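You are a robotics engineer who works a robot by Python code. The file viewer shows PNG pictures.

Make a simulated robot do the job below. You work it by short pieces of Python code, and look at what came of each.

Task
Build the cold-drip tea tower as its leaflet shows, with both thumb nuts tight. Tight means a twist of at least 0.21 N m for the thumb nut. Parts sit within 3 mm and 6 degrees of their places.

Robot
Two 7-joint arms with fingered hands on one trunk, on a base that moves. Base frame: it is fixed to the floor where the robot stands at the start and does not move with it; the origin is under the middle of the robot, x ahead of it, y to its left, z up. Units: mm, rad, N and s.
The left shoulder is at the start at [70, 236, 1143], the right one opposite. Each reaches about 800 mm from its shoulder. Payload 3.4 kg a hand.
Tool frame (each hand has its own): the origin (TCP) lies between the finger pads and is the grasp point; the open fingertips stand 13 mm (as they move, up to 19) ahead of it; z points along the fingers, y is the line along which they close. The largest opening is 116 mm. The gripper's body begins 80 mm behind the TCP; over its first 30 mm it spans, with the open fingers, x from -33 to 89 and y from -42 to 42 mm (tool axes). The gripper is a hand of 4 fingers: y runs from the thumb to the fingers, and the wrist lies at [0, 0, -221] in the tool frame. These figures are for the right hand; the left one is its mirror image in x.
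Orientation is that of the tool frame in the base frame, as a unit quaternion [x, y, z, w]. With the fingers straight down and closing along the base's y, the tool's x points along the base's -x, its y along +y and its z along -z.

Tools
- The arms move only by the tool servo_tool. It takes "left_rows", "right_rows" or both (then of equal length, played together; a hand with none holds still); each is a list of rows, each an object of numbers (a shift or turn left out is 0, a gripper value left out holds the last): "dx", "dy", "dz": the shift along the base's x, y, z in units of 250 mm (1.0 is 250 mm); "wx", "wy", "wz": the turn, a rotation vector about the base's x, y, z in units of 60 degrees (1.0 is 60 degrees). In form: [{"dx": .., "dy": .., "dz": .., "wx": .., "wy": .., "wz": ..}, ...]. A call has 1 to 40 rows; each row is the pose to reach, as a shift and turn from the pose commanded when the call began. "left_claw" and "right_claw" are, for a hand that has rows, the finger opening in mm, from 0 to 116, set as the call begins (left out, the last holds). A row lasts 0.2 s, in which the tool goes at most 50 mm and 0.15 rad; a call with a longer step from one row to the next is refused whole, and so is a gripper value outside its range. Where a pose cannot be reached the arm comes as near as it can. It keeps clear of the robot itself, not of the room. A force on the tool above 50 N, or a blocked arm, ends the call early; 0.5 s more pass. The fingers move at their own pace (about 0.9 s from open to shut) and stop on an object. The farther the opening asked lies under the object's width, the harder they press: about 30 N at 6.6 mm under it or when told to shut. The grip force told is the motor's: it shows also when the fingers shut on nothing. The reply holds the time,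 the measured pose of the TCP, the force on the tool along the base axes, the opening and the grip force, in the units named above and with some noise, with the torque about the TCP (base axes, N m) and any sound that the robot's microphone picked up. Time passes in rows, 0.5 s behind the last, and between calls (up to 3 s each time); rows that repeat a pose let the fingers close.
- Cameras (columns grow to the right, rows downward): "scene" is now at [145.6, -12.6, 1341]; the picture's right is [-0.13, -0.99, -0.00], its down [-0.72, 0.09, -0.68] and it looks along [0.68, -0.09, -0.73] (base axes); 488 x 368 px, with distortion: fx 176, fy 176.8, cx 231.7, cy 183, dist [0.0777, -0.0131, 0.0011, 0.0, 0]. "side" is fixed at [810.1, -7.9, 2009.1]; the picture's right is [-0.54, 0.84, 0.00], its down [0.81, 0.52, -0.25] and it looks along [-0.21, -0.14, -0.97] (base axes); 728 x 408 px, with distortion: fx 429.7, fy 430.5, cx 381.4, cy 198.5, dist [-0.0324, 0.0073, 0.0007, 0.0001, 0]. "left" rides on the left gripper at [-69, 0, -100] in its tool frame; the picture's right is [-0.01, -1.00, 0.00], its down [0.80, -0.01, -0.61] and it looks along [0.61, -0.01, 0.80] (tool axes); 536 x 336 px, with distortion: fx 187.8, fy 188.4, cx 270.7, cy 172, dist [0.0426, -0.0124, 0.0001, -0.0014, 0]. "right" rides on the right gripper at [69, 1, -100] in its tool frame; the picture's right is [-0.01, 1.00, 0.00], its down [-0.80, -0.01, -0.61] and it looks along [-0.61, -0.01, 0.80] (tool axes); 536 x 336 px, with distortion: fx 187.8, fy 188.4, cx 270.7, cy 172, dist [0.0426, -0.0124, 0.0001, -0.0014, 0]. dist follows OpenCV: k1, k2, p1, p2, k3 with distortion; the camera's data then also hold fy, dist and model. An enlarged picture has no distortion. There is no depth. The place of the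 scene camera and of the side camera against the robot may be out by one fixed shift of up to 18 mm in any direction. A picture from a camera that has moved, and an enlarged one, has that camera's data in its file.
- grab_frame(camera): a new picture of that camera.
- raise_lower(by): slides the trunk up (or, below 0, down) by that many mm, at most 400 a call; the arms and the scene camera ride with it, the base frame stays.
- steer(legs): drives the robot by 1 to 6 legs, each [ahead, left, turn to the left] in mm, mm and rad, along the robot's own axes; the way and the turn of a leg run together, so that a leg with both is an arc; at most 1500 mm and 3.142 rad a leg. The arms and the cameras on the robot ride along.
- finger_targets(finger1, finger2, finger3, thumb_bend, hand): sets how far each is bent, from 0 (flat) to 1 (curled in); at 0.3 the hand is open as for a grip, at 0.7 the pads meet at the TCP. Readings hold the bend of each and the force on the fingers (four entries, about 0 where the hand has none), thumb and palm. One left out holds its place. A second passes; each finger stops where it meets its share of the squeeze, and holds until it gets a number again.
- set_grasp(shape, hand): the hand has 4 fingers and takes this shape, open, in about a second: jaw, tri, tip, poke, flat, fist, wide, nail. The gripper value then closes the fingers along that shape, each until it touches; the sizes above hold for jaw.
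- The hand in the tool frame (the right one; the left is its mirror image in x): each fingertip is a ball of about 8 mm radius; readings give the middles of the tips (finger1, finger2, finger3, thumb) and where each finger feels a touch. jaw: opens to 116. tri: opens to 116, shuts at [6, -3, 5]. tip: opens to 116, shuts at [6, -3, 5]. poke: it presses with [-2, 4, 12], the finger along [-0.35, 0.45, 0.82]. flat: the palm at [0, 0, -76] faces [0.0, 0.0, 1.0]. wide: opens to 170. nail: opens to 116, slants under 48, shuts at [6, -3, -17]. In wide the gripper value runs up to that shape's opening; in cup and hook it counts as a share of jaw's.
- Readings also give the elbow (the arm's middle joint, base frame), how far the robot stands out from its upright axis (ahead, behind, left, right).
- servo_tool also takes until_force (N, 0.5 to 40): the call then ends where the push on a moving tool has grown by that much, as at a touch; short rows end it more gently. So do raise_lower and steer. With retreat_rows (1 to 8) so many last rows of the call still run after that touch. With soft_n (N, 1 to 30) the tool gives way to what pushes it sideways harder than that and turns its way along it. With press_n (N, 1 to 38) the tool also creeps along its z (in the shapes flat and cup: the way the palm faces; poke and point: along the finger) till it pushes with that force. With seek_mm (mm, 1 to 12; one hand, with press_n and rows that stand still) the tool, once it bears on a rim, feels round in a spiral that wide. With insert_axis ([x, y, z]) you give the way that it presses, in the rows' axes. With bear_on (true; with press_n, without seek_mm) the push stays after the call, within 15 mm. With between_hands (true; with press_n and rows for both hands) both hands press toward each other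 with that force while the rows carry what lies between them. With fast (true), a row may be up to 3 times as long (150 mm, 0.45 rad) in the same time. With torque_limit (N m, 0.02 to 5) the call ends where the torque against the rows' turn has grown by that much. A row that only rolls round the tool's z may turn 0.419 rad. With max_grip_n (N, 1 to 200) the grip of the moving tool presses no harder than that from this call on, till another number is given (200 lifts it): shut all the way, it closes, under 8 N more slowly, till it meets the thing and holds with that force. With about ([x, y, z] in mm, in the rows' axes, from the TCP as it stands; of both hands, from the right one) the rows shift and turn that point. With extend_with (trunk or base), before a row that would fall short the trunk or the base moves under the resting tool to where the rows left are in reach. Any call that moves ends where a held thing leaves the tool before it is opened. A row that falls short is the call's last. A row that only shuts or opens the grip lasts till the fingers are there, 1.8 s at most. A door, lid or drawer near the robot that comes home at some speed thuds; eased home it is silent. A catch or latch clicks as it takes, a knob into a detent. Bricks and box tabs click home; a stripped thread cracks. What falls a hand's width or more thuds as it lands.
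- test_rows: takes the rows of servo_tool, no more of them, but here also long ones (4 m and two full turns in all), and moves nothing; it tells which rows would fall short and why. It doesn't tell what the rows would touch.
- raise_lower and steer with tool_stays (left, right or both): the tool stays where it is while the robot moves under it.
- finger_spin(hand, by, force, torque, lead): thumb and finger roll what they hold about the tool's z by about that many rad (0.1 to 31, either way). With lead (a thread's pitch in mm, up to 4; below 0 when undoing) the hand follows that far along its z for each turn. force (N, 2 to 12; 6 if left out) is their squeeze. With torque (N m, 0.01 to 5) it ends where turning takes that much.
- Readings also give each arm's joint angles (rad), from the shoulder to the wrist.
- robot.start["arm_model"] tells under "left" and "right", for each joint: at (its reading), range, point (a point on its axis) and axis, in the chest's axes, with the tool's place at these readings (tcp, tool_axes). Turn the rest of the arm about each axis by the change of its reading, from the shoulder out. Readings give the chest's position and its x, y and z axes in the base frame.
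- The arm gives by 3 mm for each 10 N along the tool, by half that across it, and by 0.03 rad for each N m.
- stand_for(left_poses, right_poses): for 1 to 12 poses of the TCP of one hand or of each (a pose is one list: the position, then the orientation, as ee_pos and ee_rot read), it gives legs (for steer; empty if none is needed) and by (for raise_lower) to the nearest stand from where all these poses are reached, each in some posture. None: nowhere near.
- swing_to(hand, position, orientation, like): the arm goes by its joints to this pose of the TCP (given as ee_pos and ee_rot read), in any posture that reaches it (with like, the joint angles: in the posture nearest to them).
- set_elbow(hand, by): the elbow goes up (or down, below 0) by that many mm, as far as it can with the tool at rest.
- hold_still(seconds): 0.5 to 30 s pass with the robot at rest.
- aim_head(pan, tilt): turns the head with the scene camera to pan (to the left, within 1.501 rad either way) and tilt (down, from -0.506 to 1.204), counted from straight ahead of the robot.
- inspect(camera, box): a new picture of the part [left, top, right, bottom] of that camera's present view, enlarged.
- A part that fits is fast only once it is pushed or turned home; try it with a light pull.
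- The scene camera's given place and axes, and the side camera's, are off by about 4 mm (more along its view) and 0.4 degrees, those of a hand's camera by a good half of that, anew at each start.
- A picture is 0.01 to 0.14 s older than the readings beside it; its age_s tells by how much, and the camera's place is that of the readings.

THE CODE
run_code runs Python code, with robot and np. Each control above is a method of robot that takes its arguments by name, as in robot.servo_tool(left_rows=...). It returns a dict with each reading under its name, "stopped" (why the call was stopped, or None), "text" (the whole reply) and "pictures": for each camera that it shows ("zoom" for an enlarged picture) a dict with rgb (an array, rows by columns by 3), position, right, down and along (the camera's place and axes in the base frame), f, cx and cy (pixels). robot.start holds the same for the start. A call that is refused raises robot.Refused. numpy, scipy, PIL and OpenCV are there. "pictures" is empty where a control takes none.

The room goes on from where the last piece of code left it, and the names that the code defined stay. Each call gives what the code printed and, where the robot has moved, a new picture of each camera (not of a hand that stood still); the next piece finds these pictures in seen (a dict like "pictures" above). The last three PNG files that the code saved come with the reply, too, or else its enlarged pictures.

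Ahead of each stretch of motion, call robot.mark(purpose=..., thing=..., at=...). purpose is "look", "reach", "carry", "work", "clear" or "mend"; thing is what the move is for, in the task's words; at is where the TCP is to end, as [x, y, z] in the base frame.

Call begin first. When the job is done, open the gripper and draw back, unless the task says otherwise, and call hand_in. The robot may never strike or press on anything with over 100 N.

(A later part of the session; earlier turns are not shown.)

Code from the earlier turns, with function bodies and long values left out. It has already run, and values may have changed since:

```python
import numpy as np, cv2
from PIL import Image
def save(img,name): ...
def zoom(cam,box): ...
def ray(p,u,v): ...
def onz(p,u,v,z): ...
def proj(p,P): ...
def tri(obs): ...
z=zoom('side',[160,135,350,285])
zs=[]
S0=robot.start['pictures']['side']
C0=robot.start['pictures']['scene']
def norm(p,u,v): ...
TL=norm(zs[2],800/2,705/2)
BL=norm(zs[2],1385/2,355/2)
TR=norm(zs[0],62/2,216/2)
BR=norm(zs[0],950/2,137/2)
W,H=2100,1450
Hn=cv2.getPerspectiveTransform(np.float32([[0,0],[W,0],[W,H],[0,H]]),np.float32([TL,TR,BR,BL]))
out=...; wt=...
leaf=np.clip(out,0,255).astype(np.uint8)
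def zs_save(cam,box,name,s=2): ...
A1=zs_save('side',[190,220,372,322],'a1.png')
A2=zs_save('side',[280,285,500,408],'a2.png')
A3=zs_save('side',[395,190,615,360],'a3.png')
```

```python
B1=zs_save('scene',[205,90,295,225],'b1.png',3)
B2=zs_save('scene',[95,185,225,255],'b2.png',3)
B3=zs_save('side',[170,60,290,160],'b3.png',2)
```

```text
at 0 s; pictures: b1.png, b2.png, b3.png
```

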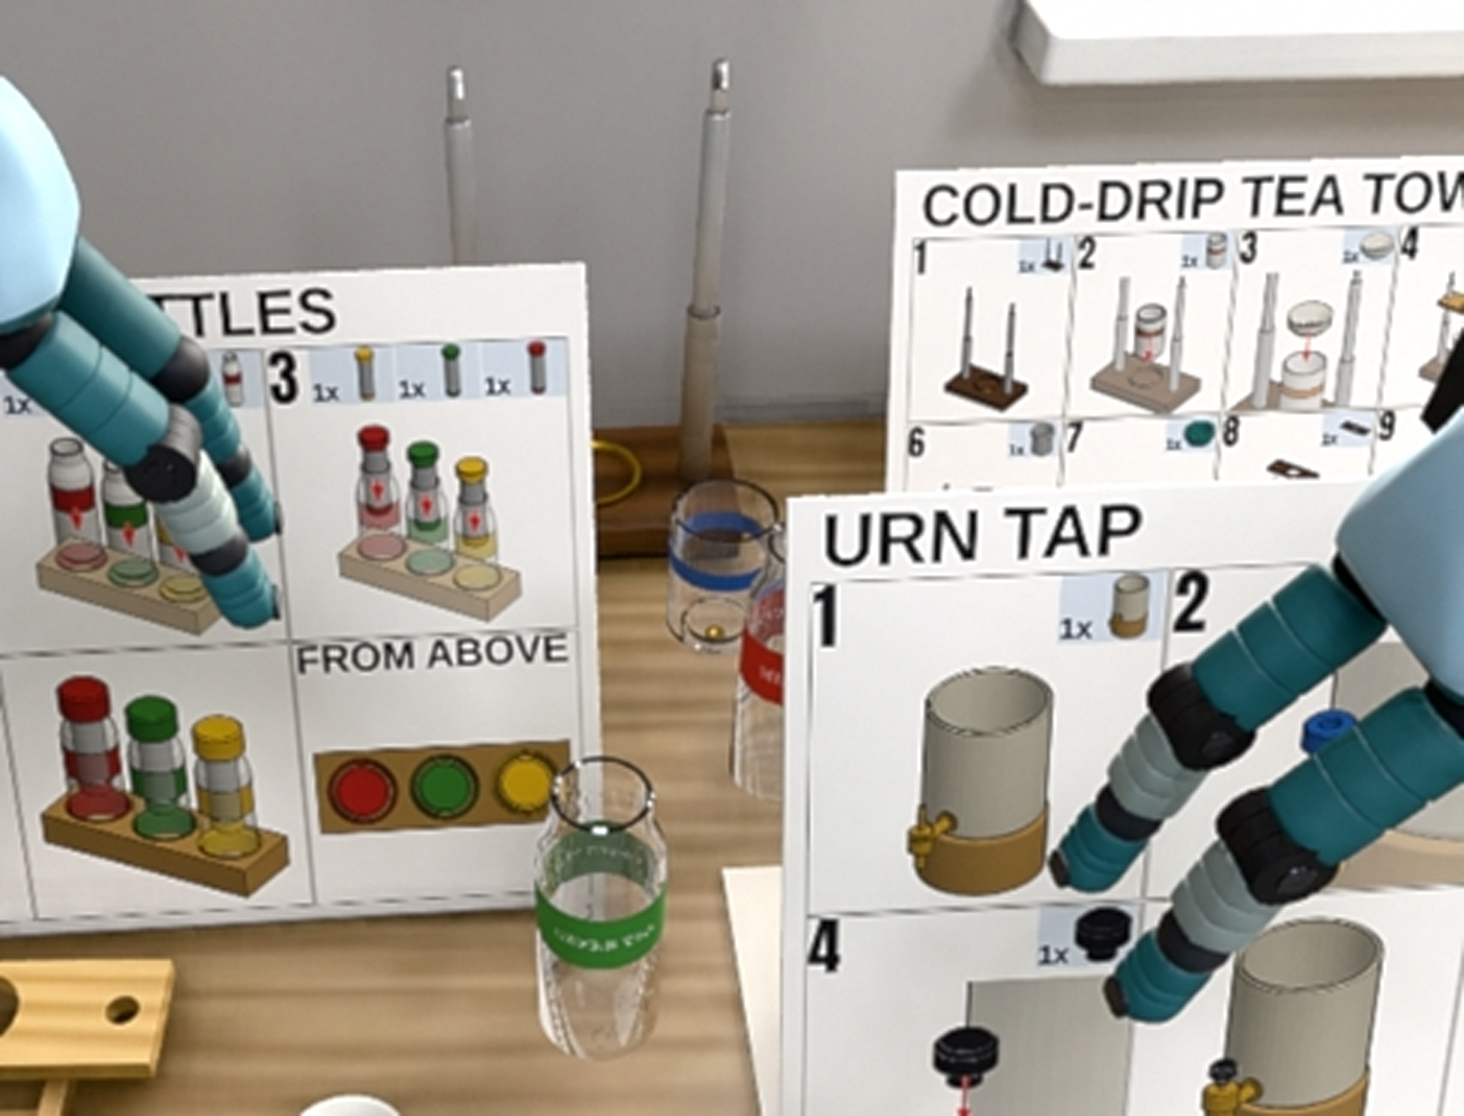

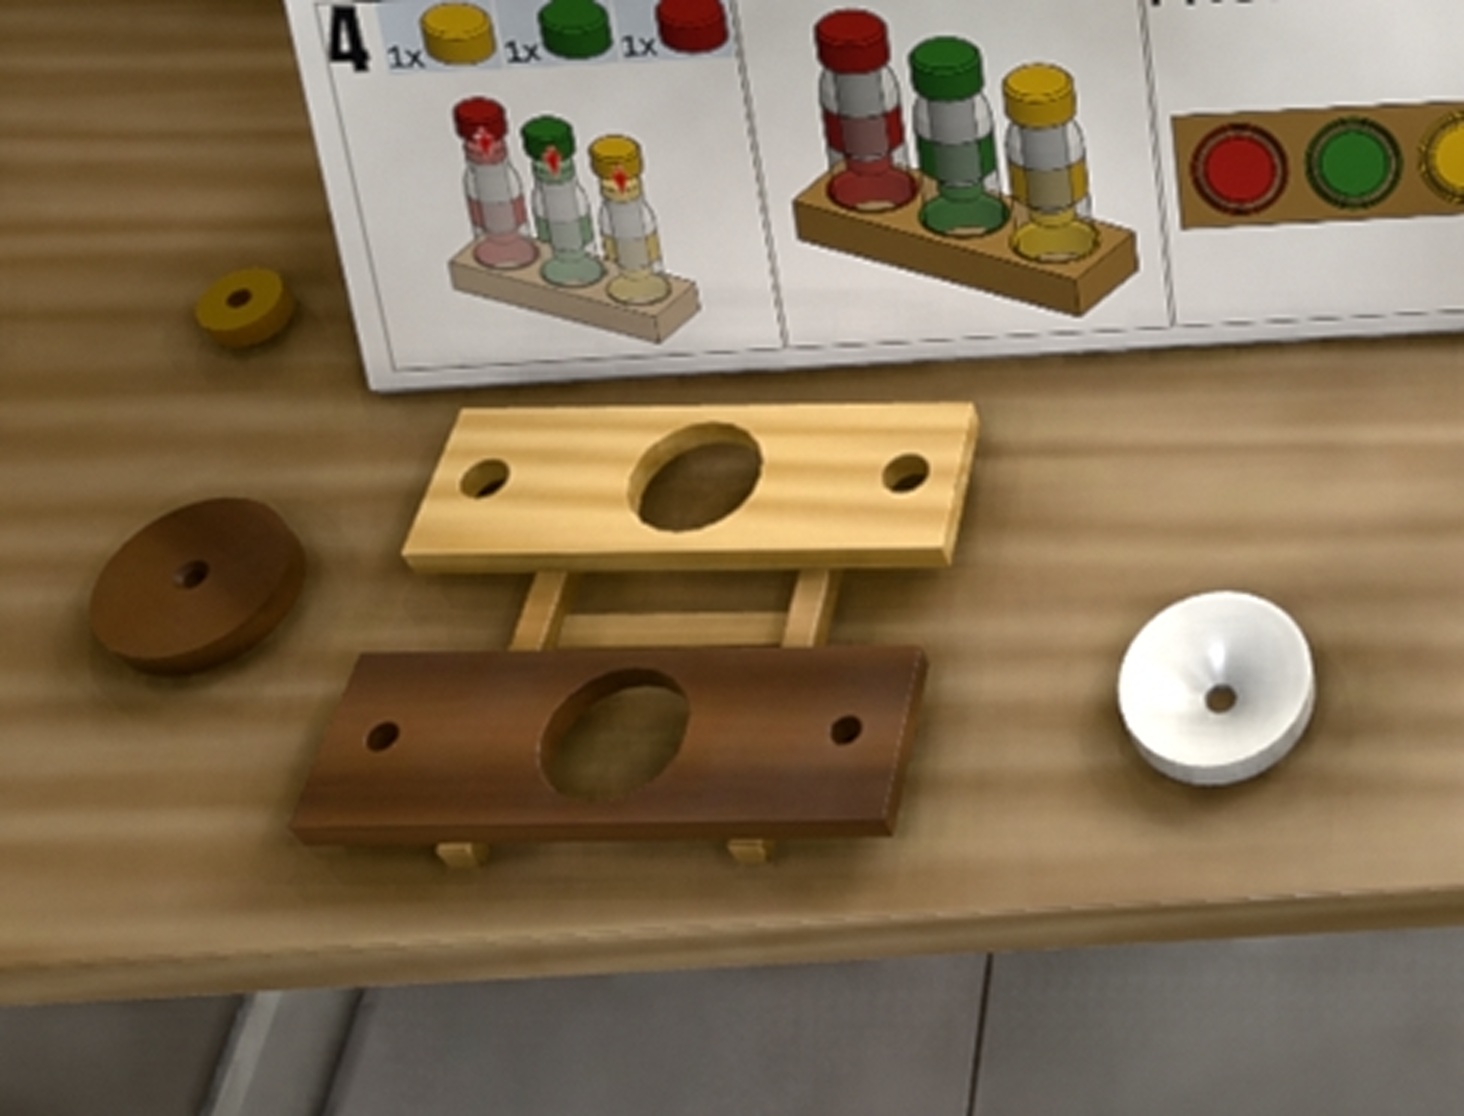

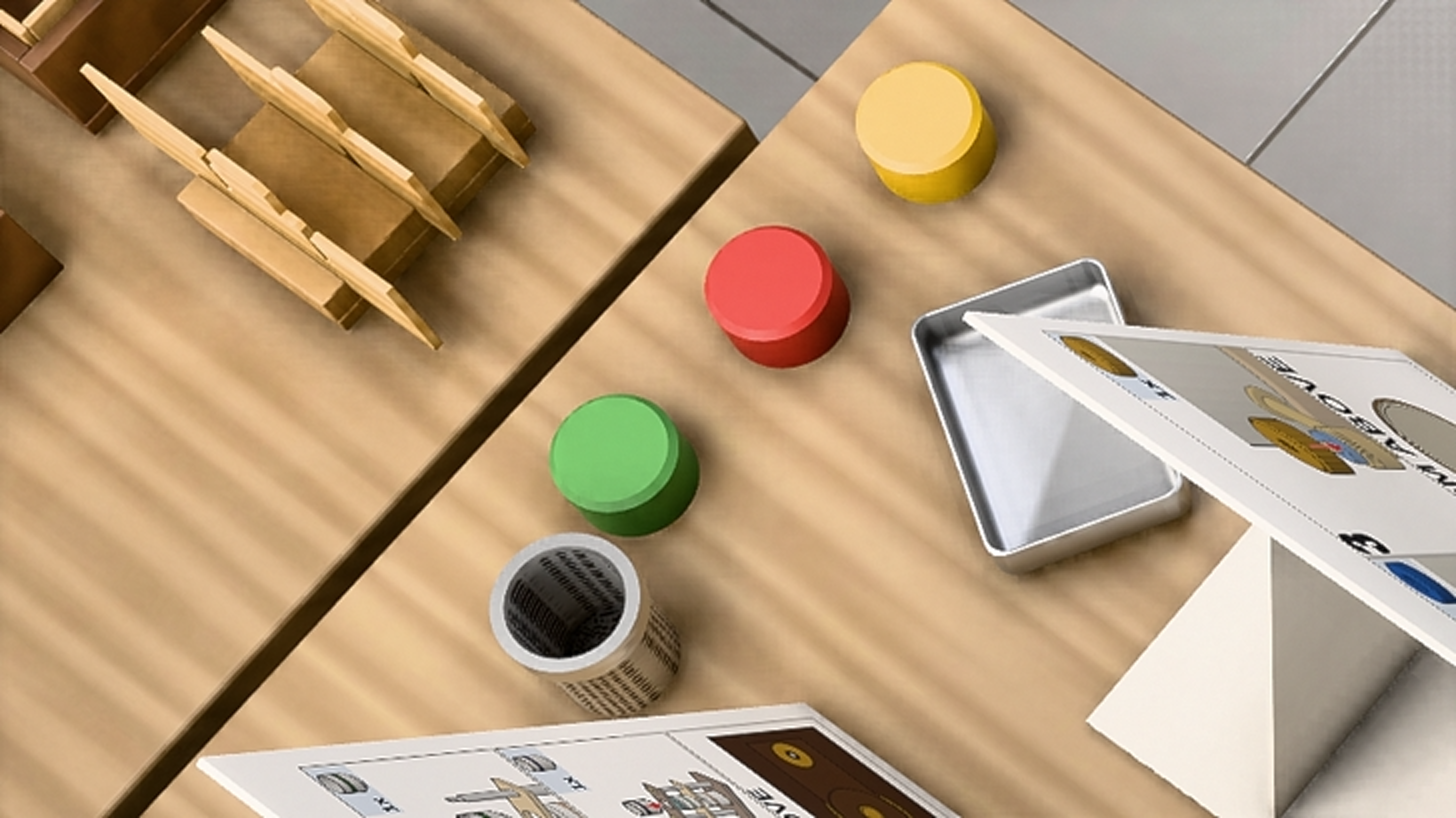

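```python
def P(q,u,v,s): return (q,(u+0.5)/s-0.5,(v+0.5)/s-0.5)
np.set_printoptions(precision=1,suppress=True,linewidth=160)
pairs={
'light holeR':[P(A3,600,335,2),P(B2,906,472,3)],
'light holeL':[P(A3,790,481,2),P(B2,485,478,3)],
'dark holeR':[P(A3,687,218,2),P(B2,846,729,3)],
'dark holeL':[P(A3,875,360,2),P(B2,382,736,3)],
'lid hole':[P(A3,936,530,2),P(B2,191,573,3)],
'nutL hole':[P(A3,874,728,2),P(B2,238,297,3)],
'funnel rim':[P(A3,525,137,2),P(B2,1216,680,3)],
'funnel hole':[P(A3,521,142,2),P(B2,1220,698,3)],
'postR top':[P(A2,94,155,2),P(B1,721,62,3)],
'postL top':[P(A2,420,403,2),P(B1,456,69,3)],
'postR sh1':[P(A2,168,157,2),P(B1,703,312,3)],
'postR sh2':[P(A2,105,155,2),P(B1,718,113,3)],
'blue dot':[P(A1,1210,411,2),P(B1,713,632,3)],
'blue rim':[P(A1,1185,386,2),P(B1,724,510,3)],
'bottles leaflet TR':[P(A3,80,365,2),P(B1,584,264,3)],
'bottles leaflet BL':[P(A3,823,617,2),P(B2,372,390,3)],
'tower leaflet TL':[P(A1,855,272,2),P(B1,895,171,3)],
'green bottle':[P(A3,324,78,2),P(B1,603,793,3)],
'urn foot':[P(A3,137,172,2),P(B1,723,869,3)],
}
for k,v in pairs.items(): print(k,*tri(v))
U=zs_save('scene',[250,135,390,245],'u.png',3)
U2=zs_save('side',[500,300,728,408],'u2.png',2)
U3=zs_save('side',[0,0,240,180],'u3.png',2)
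```

```text
light holeR [542.6 147.  782.3] [4.2, 4.2]
light holeL [557.6 282.1 782.1] [5.2, 5.2]
dark holeR [453.1 156.6 783.9] [4.1, 4.1]
dark holeL [468.2 291.4 783.2] [4.8, 4.8]
lid hole [535.9 368.  777.9] [5.5, 5.5]
nutL hole [653.  389.7 773.8] [5.7, 5.7]
funnel rim [459.8  49.7 775.7] [3.7, 3.7]
funnel hole [460.4  49.9 763.5] [3.7, 3.7]
postR top [ 909.8 -178.2 1033.7] [4.9, 4.9]
postL top [ 916.4  -42.9 1034.8] [5.6, 5.6]
postR sh1 [ 909.6 -177.5  893.6] [4.7, 4.7]
postR sh2 [ 910.5 -179.  1007.5] [4.5, 4.5]
blue dot [ 780.9 -168.5  761.7] [3.7, 3.7]
blue rim [ 780.5 -168.9  849.9] [3.5, 3.5]
bottles leaflet TR [ 741.   -86.6 1019.3] [4.1, 4.1]
bottles leaflet BL [612.8 338.6 764.3] [6.0, 6.0]
tower leaflet TL [ 809.2 -244.9 1019.4] [3.5, 3.5]
green bottle [529.1 -67.  912.1] [3.7, 3.7]
urn foot [ 604.5 -140.3  762.3] [3.2, 3.2]
at 0 s; pictures: u.png, u2.png, u3.png
```

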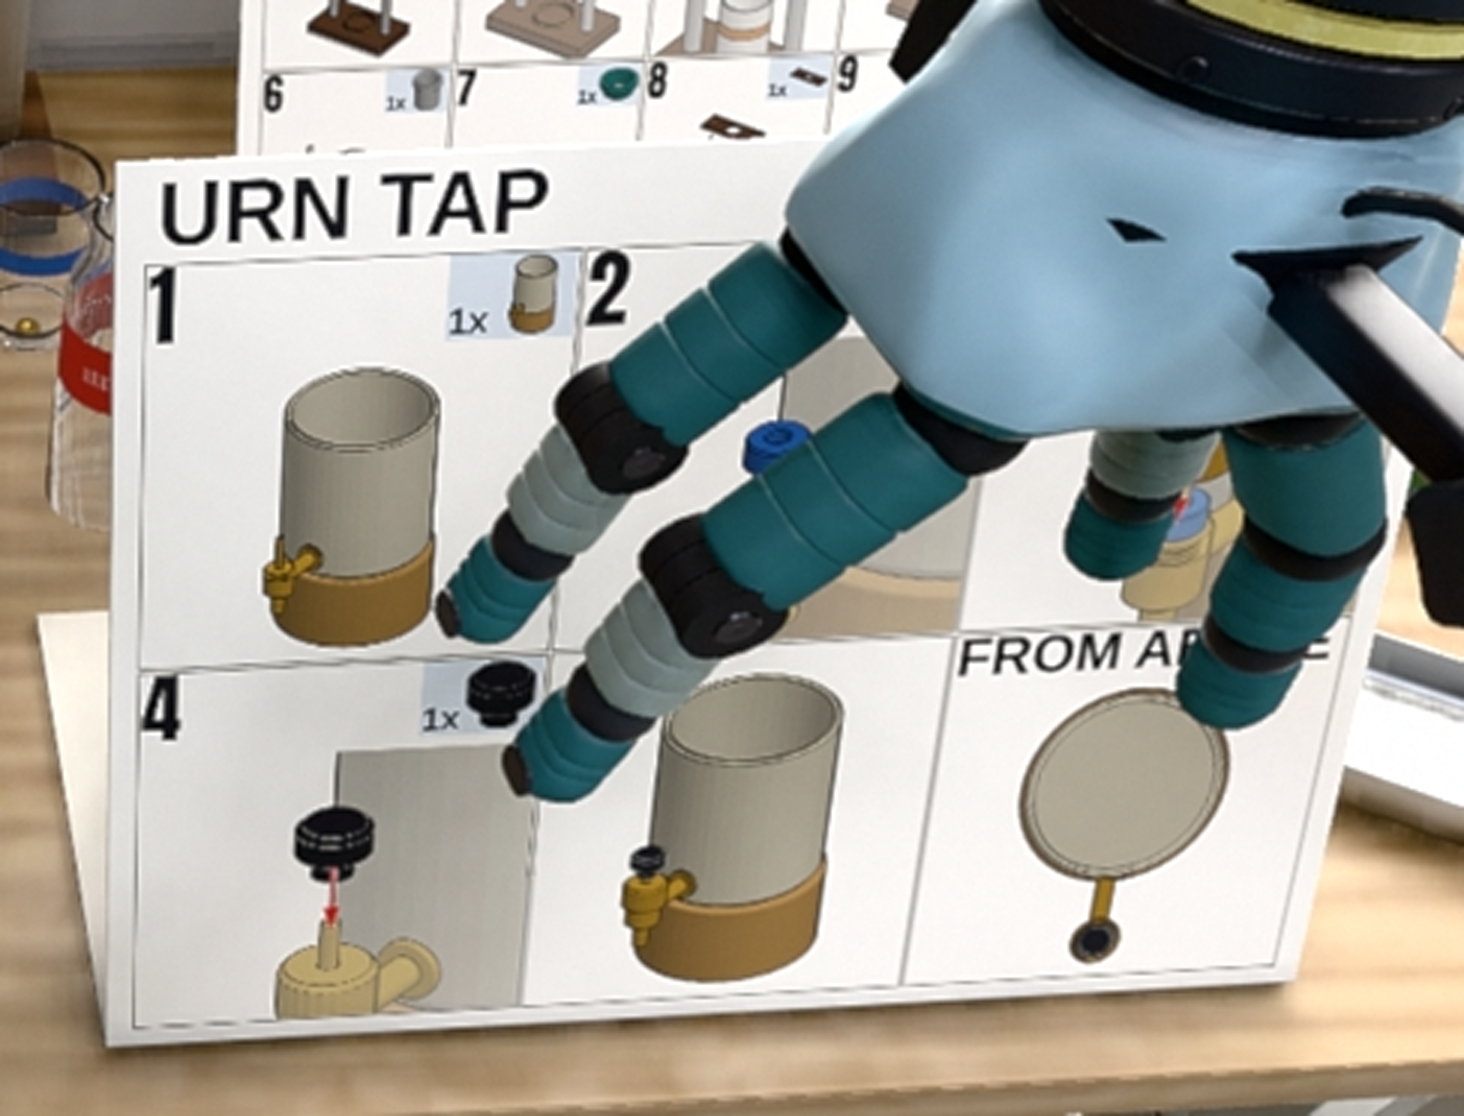

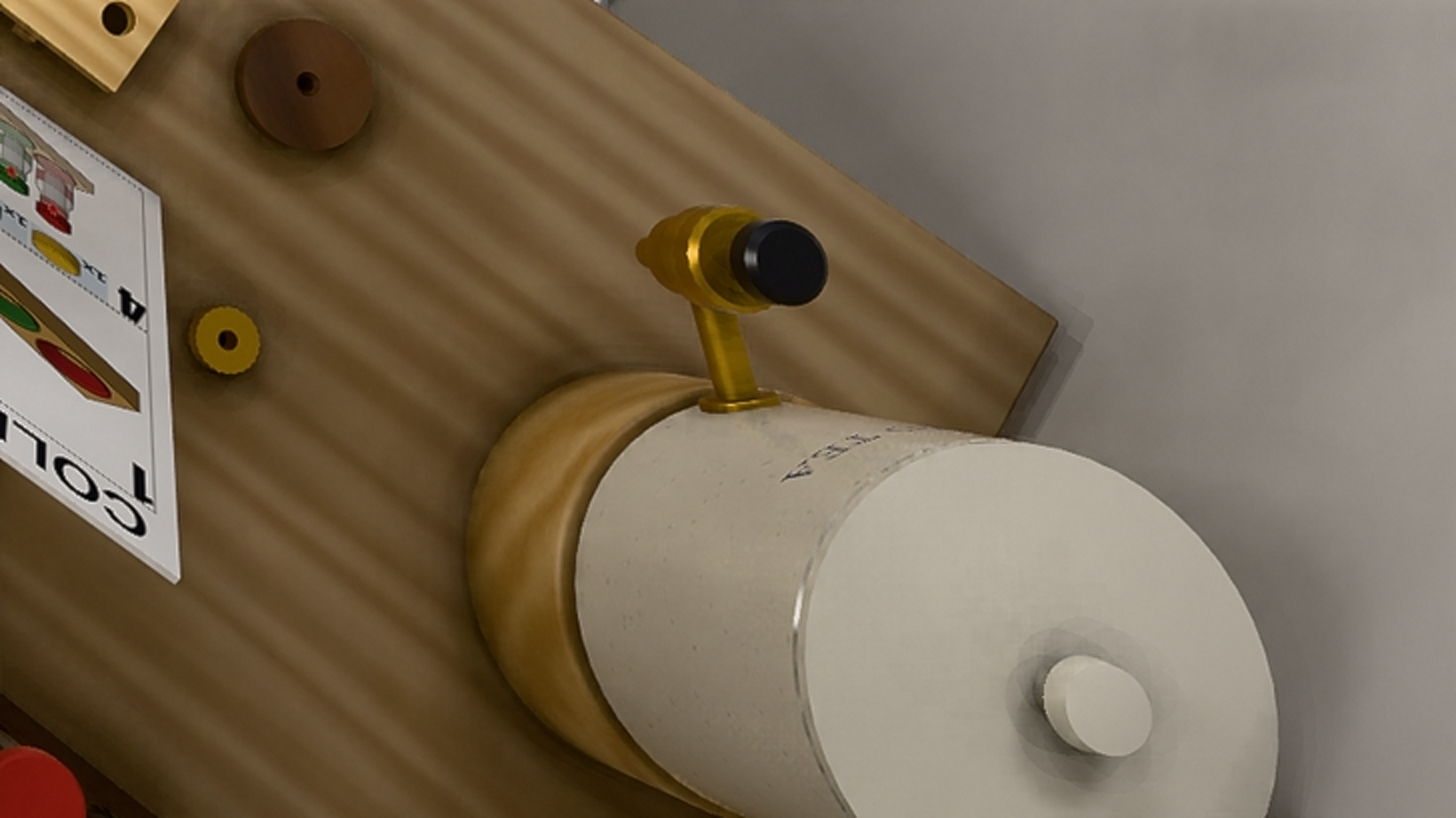

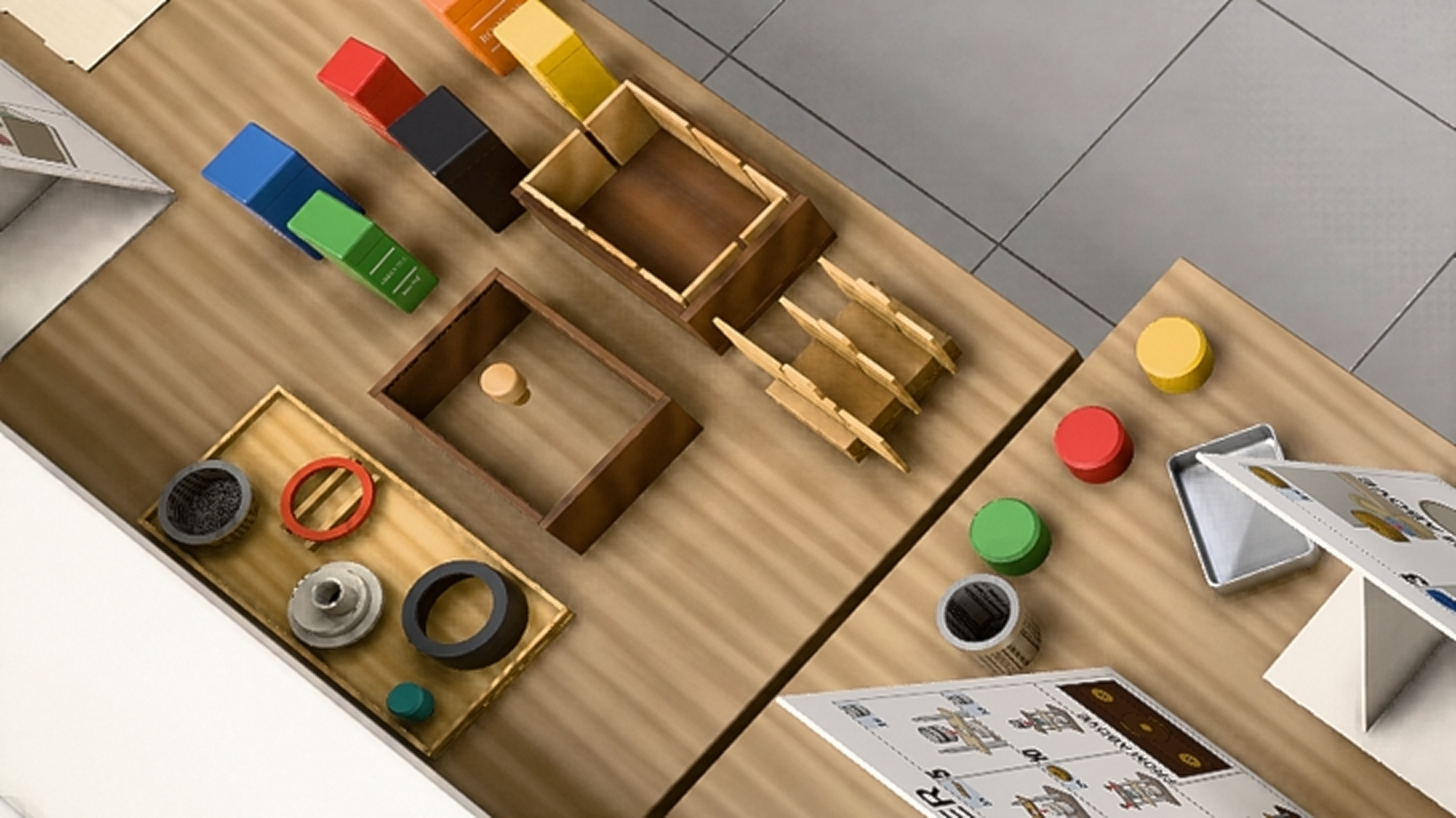

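```python
L1=zs_save('left',[85,0,325,110],'l1.png',3)
R1=zs_save('right',[380,100,536,220],'r1.png',3)
R2=zs_save('right',[0,90,130,270],'r2.png',3)
```

```text
at 0 s; pictures: l1.png, r1.png, r2.png
```

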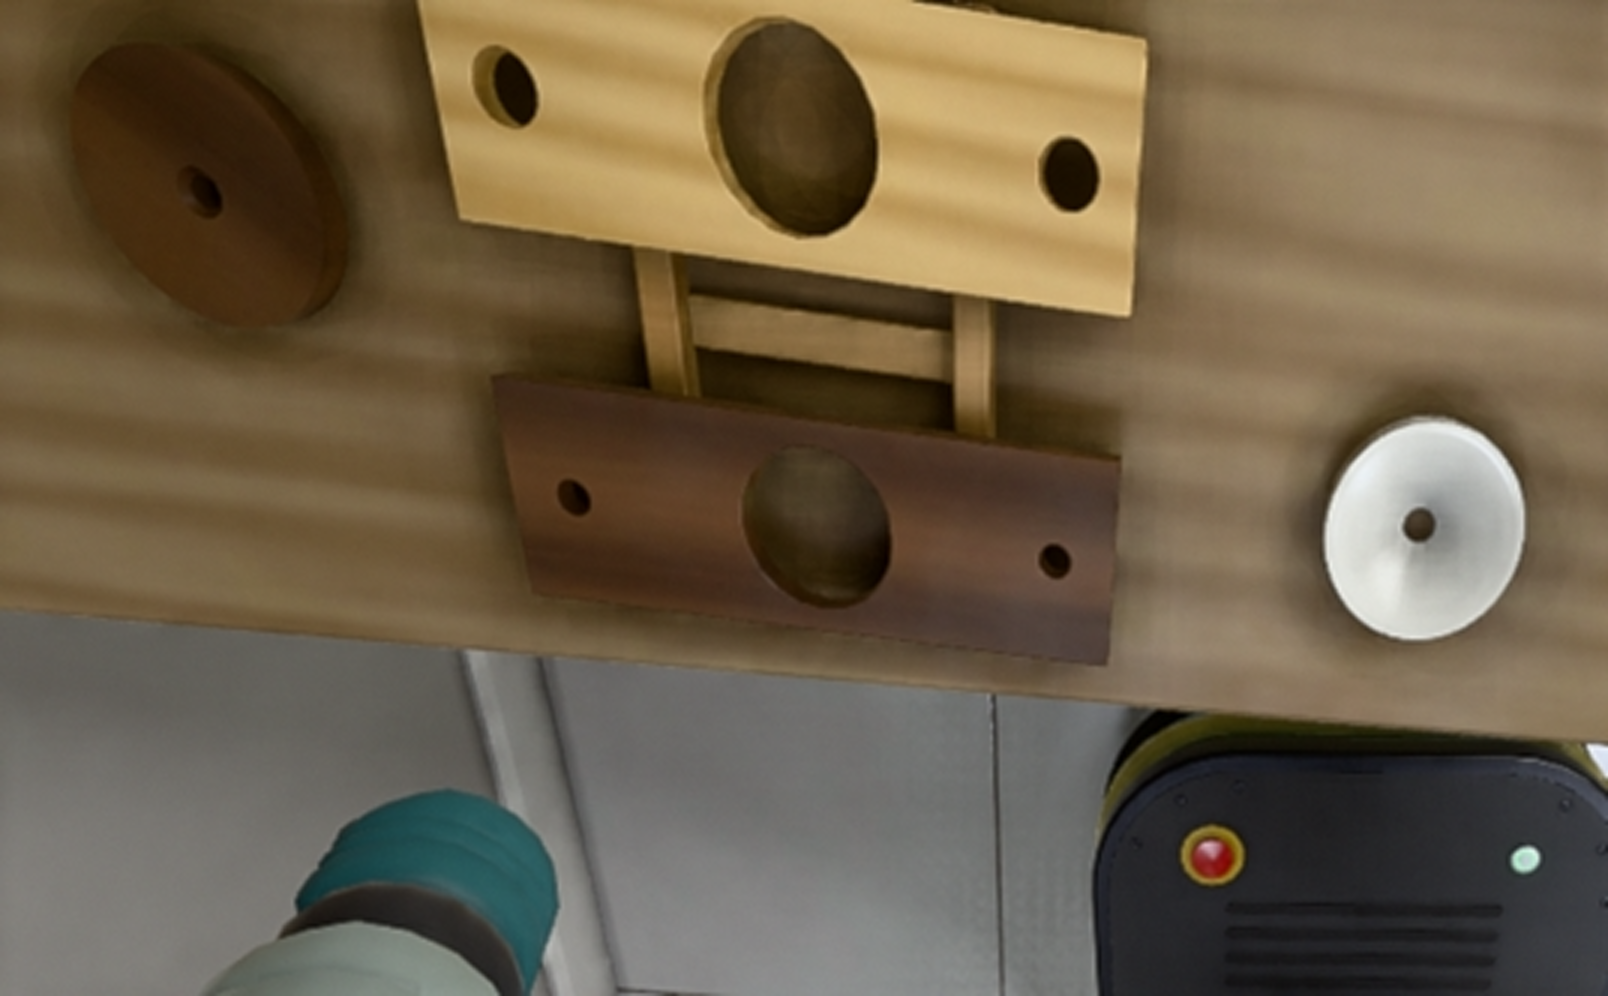

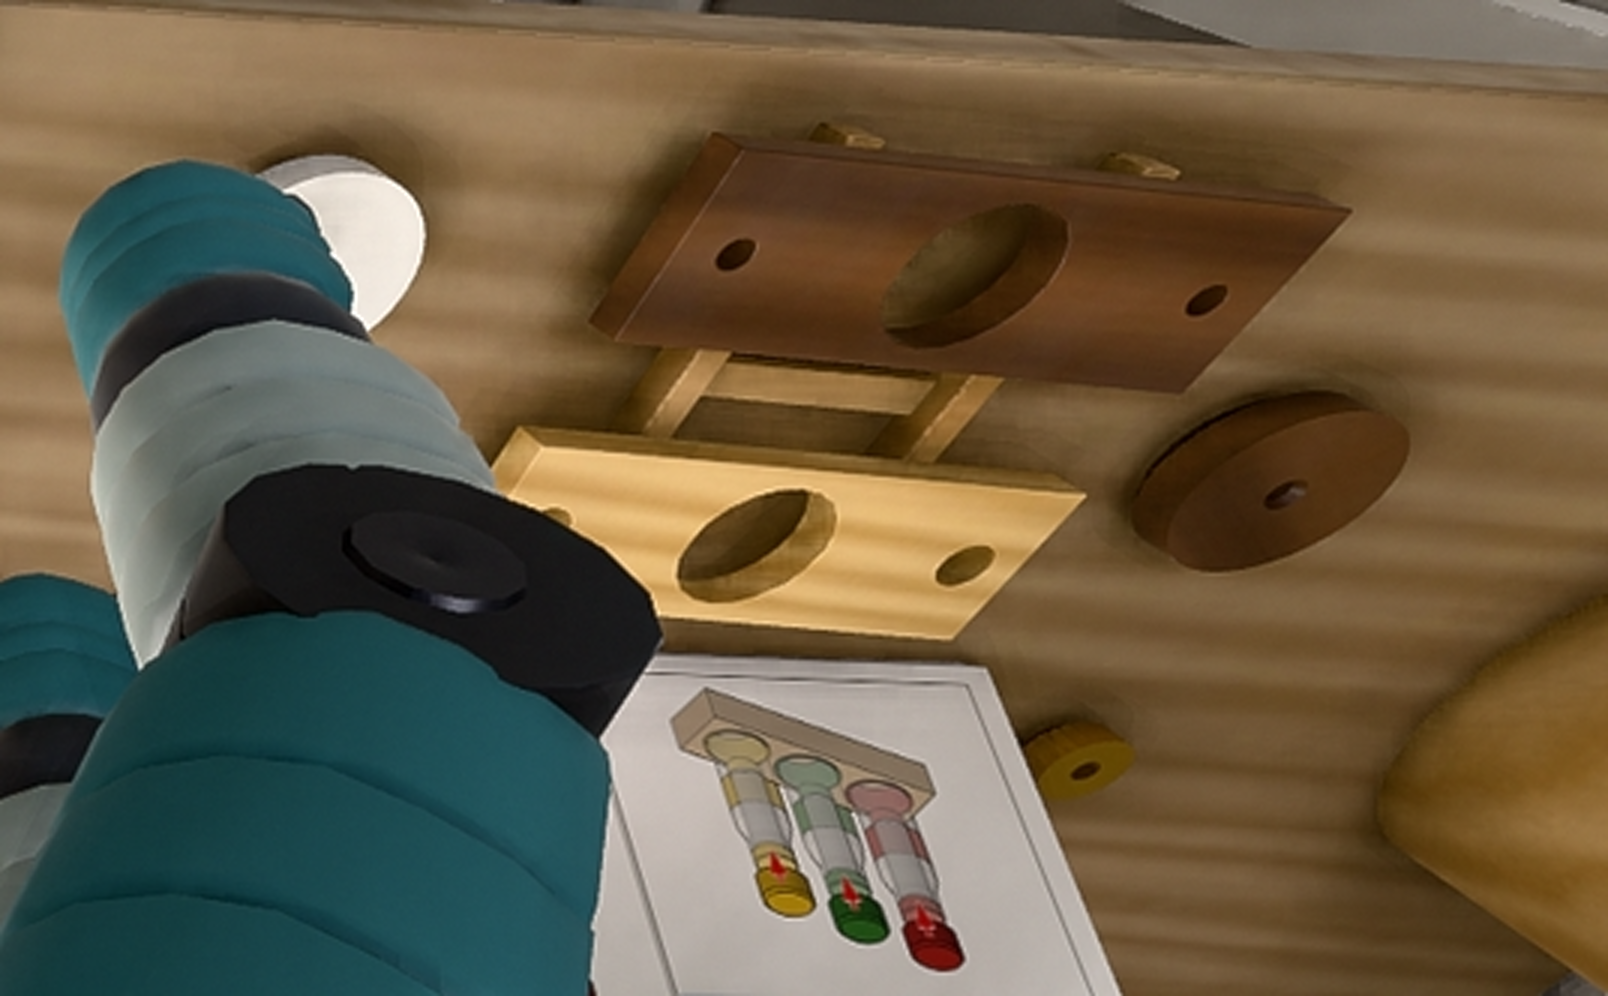

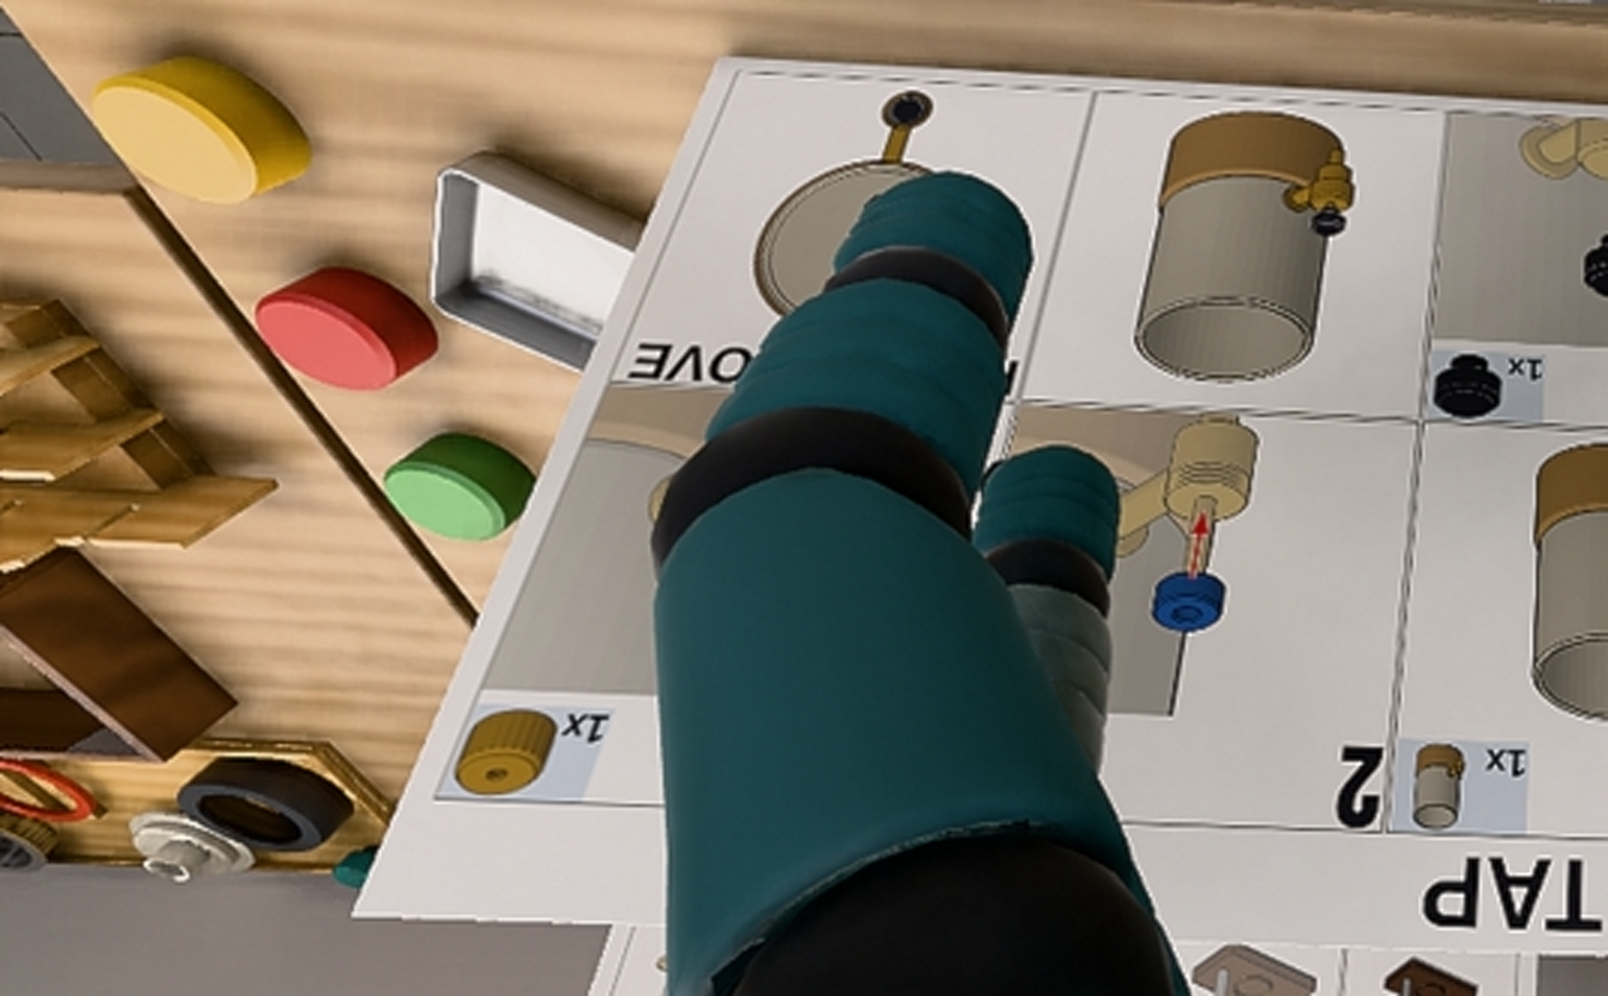

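```python
from scipy.spatial.transform import Rotation as Rot
from scipy.optimize import least_squares
CAMS=['side','scene','left','right']
CAL={c:np.zeros(6) for c in CAMS}
def corr(p,cam,x=None):
    x=CAL[cam] if x is None else x
    R=np.array([p['right'],p['down'],p['along']]).T
    u,_,vt=np.linalg.svd(R);R=u@vt
    q=dict(p); q['position']=np.array(p['position'])+R@x[:3]
    R2=R@Rot.from_rotvec(x[3:]).as_matrix()
    q['right'],q['down'],q['along']=R2.T
    return q
for q in [A1,A2,A3,B3,U2,U3,S0]+zs: q['cam']='side'
for q in [B1,B2,U,C0]: q['cam']='scene'
L1['cam']='left';R1['cam']='right';R2['cam']='right'
OBS={k:list(v) for k,v in pairs.items()}
OBS['light holeR']+=[P(L1,1069,174,3)]
OBS['light holeL']+=[P(L1,505,86,3),P(R1,965,565,3)]
OBS['dark holeR']+=[P(L1,1054,561,3),P(R1,735,254,3)]
OBS['dark holeL']+=[P(L1,573,496,3),P(R1,1206,300,3)]
OBS['lid hole']+=[P(L1,200,191,3),P(R1,1286,494,3)]
OBS['nutL hole']+=[P(R1,1085,770,3)]
OBS['funnel hole']+=[P(L1,1419,524,3)]
OBS['funnel rim']+=[P(L1,1424,532,3)]
OBS['bottles leaflet BL']+=[P(R1,986,667,3)]
OBS['urn TR']=[P(B3,967,316,2),P(R2,353,916,3)]
OBS['urn BR']=[P(B3,1400,351,2),P(R2,719,60,3),P(U,1295,979,3)]
OBS['ycap']=[P(B3,919,114,2),P(R2,167,140,3)]
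OBS['rcap']=[P(B3,769,280,2),P(R2,322,345,3)]
OBS['gcap']=[P(B3,612,449,2),P(R2,442,501,3)]
OBS['light c1']=[P(A3,841,461,2),P(B2,402,553,3),P(L1,459,219,3),P(R1,1086,494,3)]
OBS['light c2']=[P(A3,789,538,2),P(B2,461,408,3),P(R1,952,639,3)]
OBS['light c3']=[P(A3,606,282,2),P(B2,948,547,3),P(L1,1131,317,3),P(R1,541,445,3)]
OBS['dark c1']=[P(A3,924,343,2),P(B2,290,827,3),P(L1,535,596,3),P(R1,1352,210,3)]
OBS['dark c2']=[P(A3,874,415,2),P(B2,359,652,3),P(R1,1186,392,3)]
def zs_save(cam,box,name,s=2):
    q=zoom(cam,box); q['cam']=cam; save(cv2.resize(q['rgb'],None,fx=s,fy=s,interpolation=cv2.INTER_CUBIC),name); return q
PTS={}
PRI={}  # name -> (xyz, sigma3)
def ba(verbose=True):
    names=list(OBS)
    x0=np.concatenate([CAL[c] for c in CAMS]+[tri([(corr(p,p['cam']),u,v) for p,u,v in OBS[n]])[0] if len(OBS[n])>1 else PRI[n][0] for n in names])
    sig={'side':[10,10,10,.005,.005,.005],'scene':[10,10,10,.005,.005,.005],'left':[1.5,1.5,2,.003,.003,.003],'right':[1.5,1.5,2,.003,.003,.003]}
    def f(x,det=False):
        r=[];D={}
        cal={c:x[6*i:6*i+6] for i,c in enumerate(CAMS)}
        for c in CAMS: r+=list(cal[c]/np.array(sig[c]))
        cache={}
        for j,n in enumerate(names):
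            X=x[24+3*j:27+3*j];D[n]=[]
            for p,u,v in OBS[n]:
                if id(p) not in cache: cache[id(p)]=corr(p,p['cam'],cal[p['cam']])
                q=cache[id(p)]
                dist=(X-q['position'])@q['along']
                e=(proj(q,X)-[u,v])/q['f']*dist
                D[n].append(round(float(np.linalg.norm(e)),1))
                r+=list(e/0.6)
            if n in PRI: r+=list((X-PRI[n][0])/PRI[n][1])
        return D if det else np.array(r)
    s=least_squares(f,x0,loss='soft_l1',x_scale='jac')
    for i,c in enumerate(CAMS): CAL[c]=s.x[6*i:6*i+6].copy()
    D=f(s.x,True)
    for j,n in enumerate(names):
        PTS[n]=s.x[24+3*j:27+3*j].copy()
        if verbose: print(n,PTS[n],D[n])
    for c in CAMS: print(c,CAL[c][:3],np.degrees(CAL[c][3:]).round(2).tolist())
ba()
```

```text
light holeR [554.6 152.1 784.9] [0.5, 0.3, 0.2]
light holeL [569.5 287.5 785. ] [0.1, 0.1, 0.3, 0.2]
dark holeR [464.9 161.9 785. ] [0.4, 0.2, 0.6, 0.2]
dark holeL [480.  297.3 785. ] [0.4, 0.2, 0.4, 0.1]
lid hole [547.7 374.  780.2] [0.3, 0.1, 0.7, 0.2]
nutL hole [664.9 395.4 776.8] [0.2, 0.6, 0.3]
funnel rim [472.   54.4 776.8] [0.3, 0.2, 0.3]
funnel hole [472.3  54.5 765. ] [0.2, 0.2, 0.2]
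postR top [ 921.7 -174.1 1040.9] [0.4, 0.4]
postL top [ 928.3  -38.8 1041.8] [0.4, 0.5]
postR sh1 [ 921.5 -173.2  900.4] [0.0, 0.0]
postR sh2 [ 922.4 -174.9 1014.7] [0.1, 0.1]
blue dot [ 793.3 -164.2  767. ] [0.6, 0.8]
blue rim [ 793.  -164.9  855.2] [0.6, 0.9]
bottles leaflet TR [ 753.8  -82.8 1024.8] [0.1, 0.1]
bottles leaflet BL [625.  344.1 767.5] [0.7, 0.2, 0.3]
tower leaflet TL [ 821.6 -241.  1025.8] [0.3, 0.3]
green bottle [541.7 -63.1 914.7] [0.2, 0.2]
urn foot [ 617.1 -136.3  765.5] [0.4, 0.5]
urn TR [ 549.6 -553.1 1021.8] [0.6, 0.4]
urn BR [ 399.2 -540.8  765.4] [0.6, 0.2, 0.9]
ycap [ 422.4 -754.5  779.9] [0.2, 0.1]
rcap [ 513.  -759.4  780.8] [0.2, 0.1]
gcap [ 602.8 -767.8  778.1] [0.4, 0.3]
light c1 [543.5 307.2 785.2] [0.3, 0.1, 0.2, 0.2]
light c2 [598.9 301.9 785. ] [0.4, 0.3, 0.1]
light c3 [524.9 138.1 784.3] [1.2, 1.2, 0.3, 0.1]
dark c1 [454.  316.4 785.4] [1.2, 0.5, 0.7, 0.2]
dark c2 [508.8 311.2 785.7] [0.3, 0.3, 0.4]
side [-8.7  8.5 -4.3] [-0.03, 0.12, 0.2]
scene [-5.7 -8.3  0.3] [0.2, -0.32, -0.07]
left [ 0.4 -0.2  2.4] [-0.01, 0.2, -0.14]
right [ 0.3  0.4 -1. ] [-0.04, -0.08, 0.22]
at 0 s; pictures: none, as the robot has not moved
```

```python
def W_(q,u,v,s,z): 
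    p,u,v=P(q,u,v,s); return onz(corr(p,p['cam']),u,v,z)
def topmap(ps,z,xr,yr,res=1.0,grid=100):
    xs=np.arange(xr[1],xr[0],-res);ys=np.arange(yr[1],yr[0],-res)
    X,Y=np.meshgrid(xs,ys,indexing='ij')
    Pw=np.stack([X,Y,np.full_like(X,z)],-1)
    out=np.zeros(X.shape+(3,),np.uint8)
    for p in ps:
        q=corr(p,p['cam']);uv=proj(q,Pw).astype(np.float32)
        im=cv2.remap(p['rgb'],uv[...,0],uv[...,1],cv2.INTER_CUBIC)
        h,w=p['rgb'].shape[:2]
        m=(uv[...,0]>1)&(uv[...,0]<w-2)&(uv[...,1]>1)&(uv[...,1]<h-2)
        out[m]=im[m]
    if grid:
        for x in range(int(np.ceil(xr[0]/grid)*grid),int(xr[1]),grid):
            r=int(round((xr[1]-x)/res));cv2.line(out,(0,r),(out.shape[1],r),(0,255,255),1);cv2.putText(out,str(x),(2,r-2),0,0.45,(255,0,0),1)
        for y in range(int(np.ceil(yr[0]/grid)*grid),int(yr[1]),grid):
            c=int(round((yr[1]-y)/res));cv2.line(out,(c,0),(c,out.shape[0]),(0,255,255),1);cv2.putText(out,str(y),(c+2,12),0,0.45,(255,0,0),1)
    return out
save(topmap([S0,U2,U3,B3,A3,A2,A1],763,(250,1200),(-950,800),1.0),'map.png')
for n,a in {'teal':(A1,165,157,2,785),'nutR':(A1,391,302,2,776.5),'orange rim':(A1,541,459,2,850),'green dot':(A2,646,459,2,766),'pin':(A2,743,309,2,850),'basket':(B3,565,601,2,830),'ring':(A2,342,257,2,786),'red bottle':(A1,1315,61,2,914),'yellow bottle':(A2,993,514,2,914),'sill corner':(A1,232,455,2,1050)}.items(): print(n,W_(*a))
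```

```text
teal [ 921.8 -532.8  785. ]
nutR [ 920.2 -434.7  776.5]
orange rim [ 929.3 -335.   850. ]
green dot [926.1  45.2 766. ]
pin [851.7  43.6 850. ]
basket [ 669.  -713.1  830. ]
ring [ 925.7 -105.5  786. ]
red bottle [ 684.2 -180.7  914. ]
yellow bottle [861.6 155.9 914. ]
sill corner [ 956.3 -352.1 1050. ]
at 0 s; pictures: map.png
```

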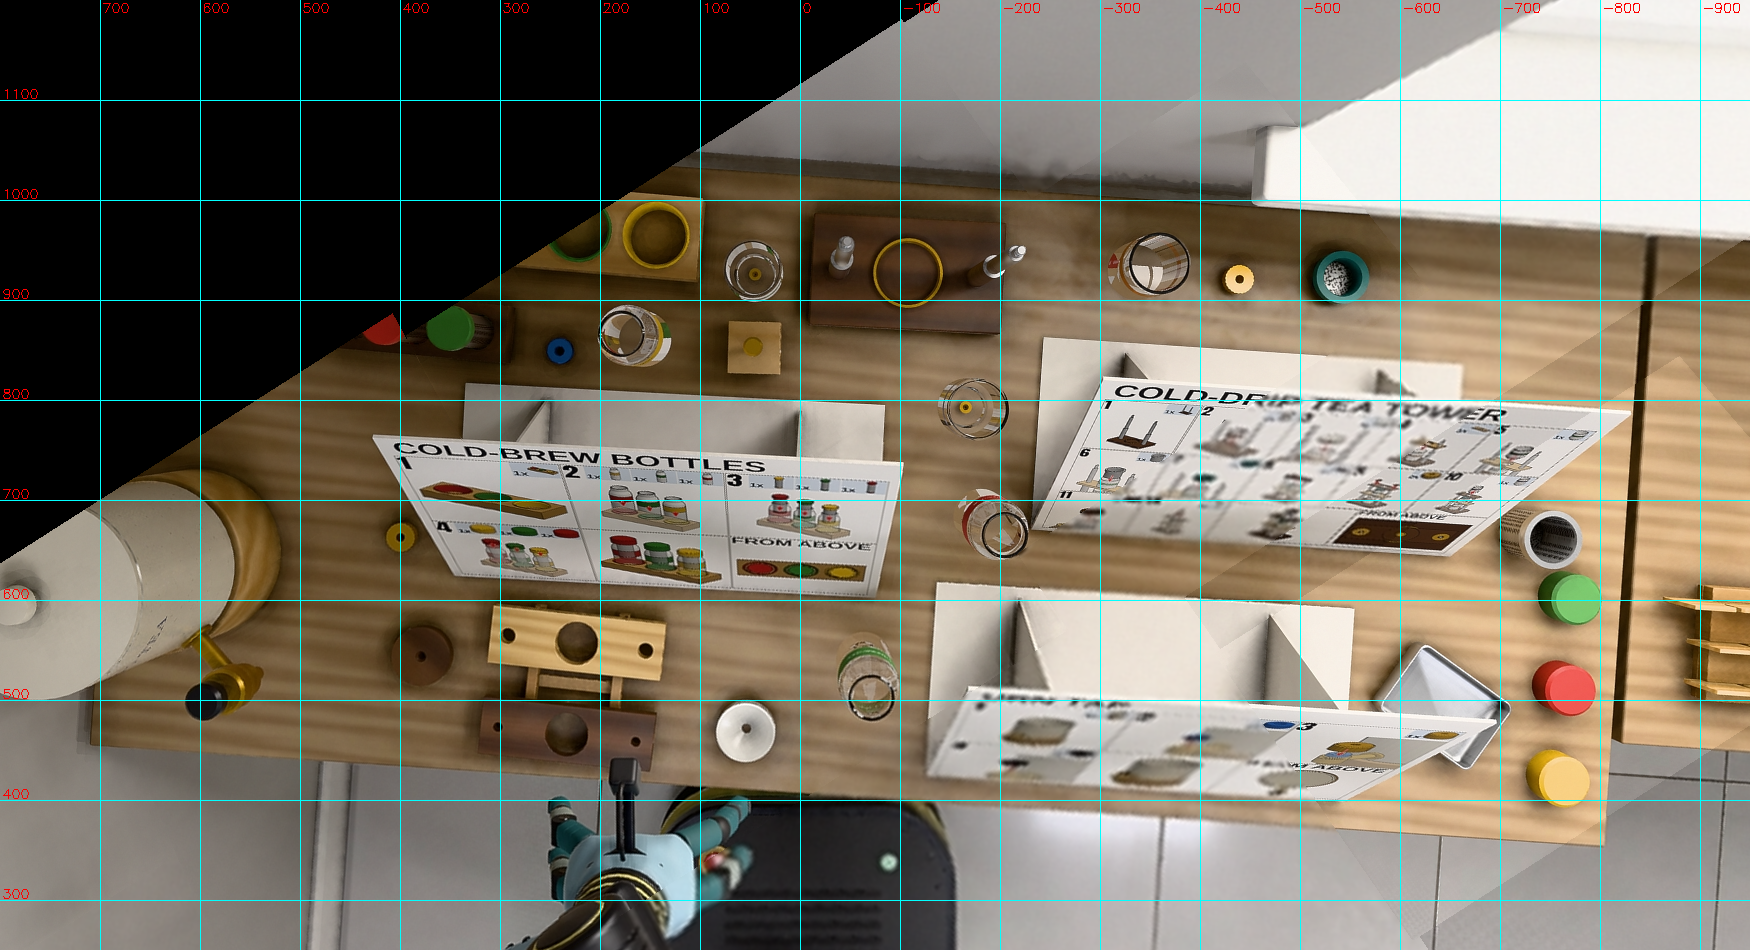

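```python
SS=zs_save('scene',[275,70,355,115],'s1.png',3)
SS2=zs_save('side',[120,225,260,320],'s2.png',2)
SS3=zs_save('side',[370,0,728,240],'s3.png',2)
```

```text
at 0 s; pictures: s1.png, s2.png, s3.png
```

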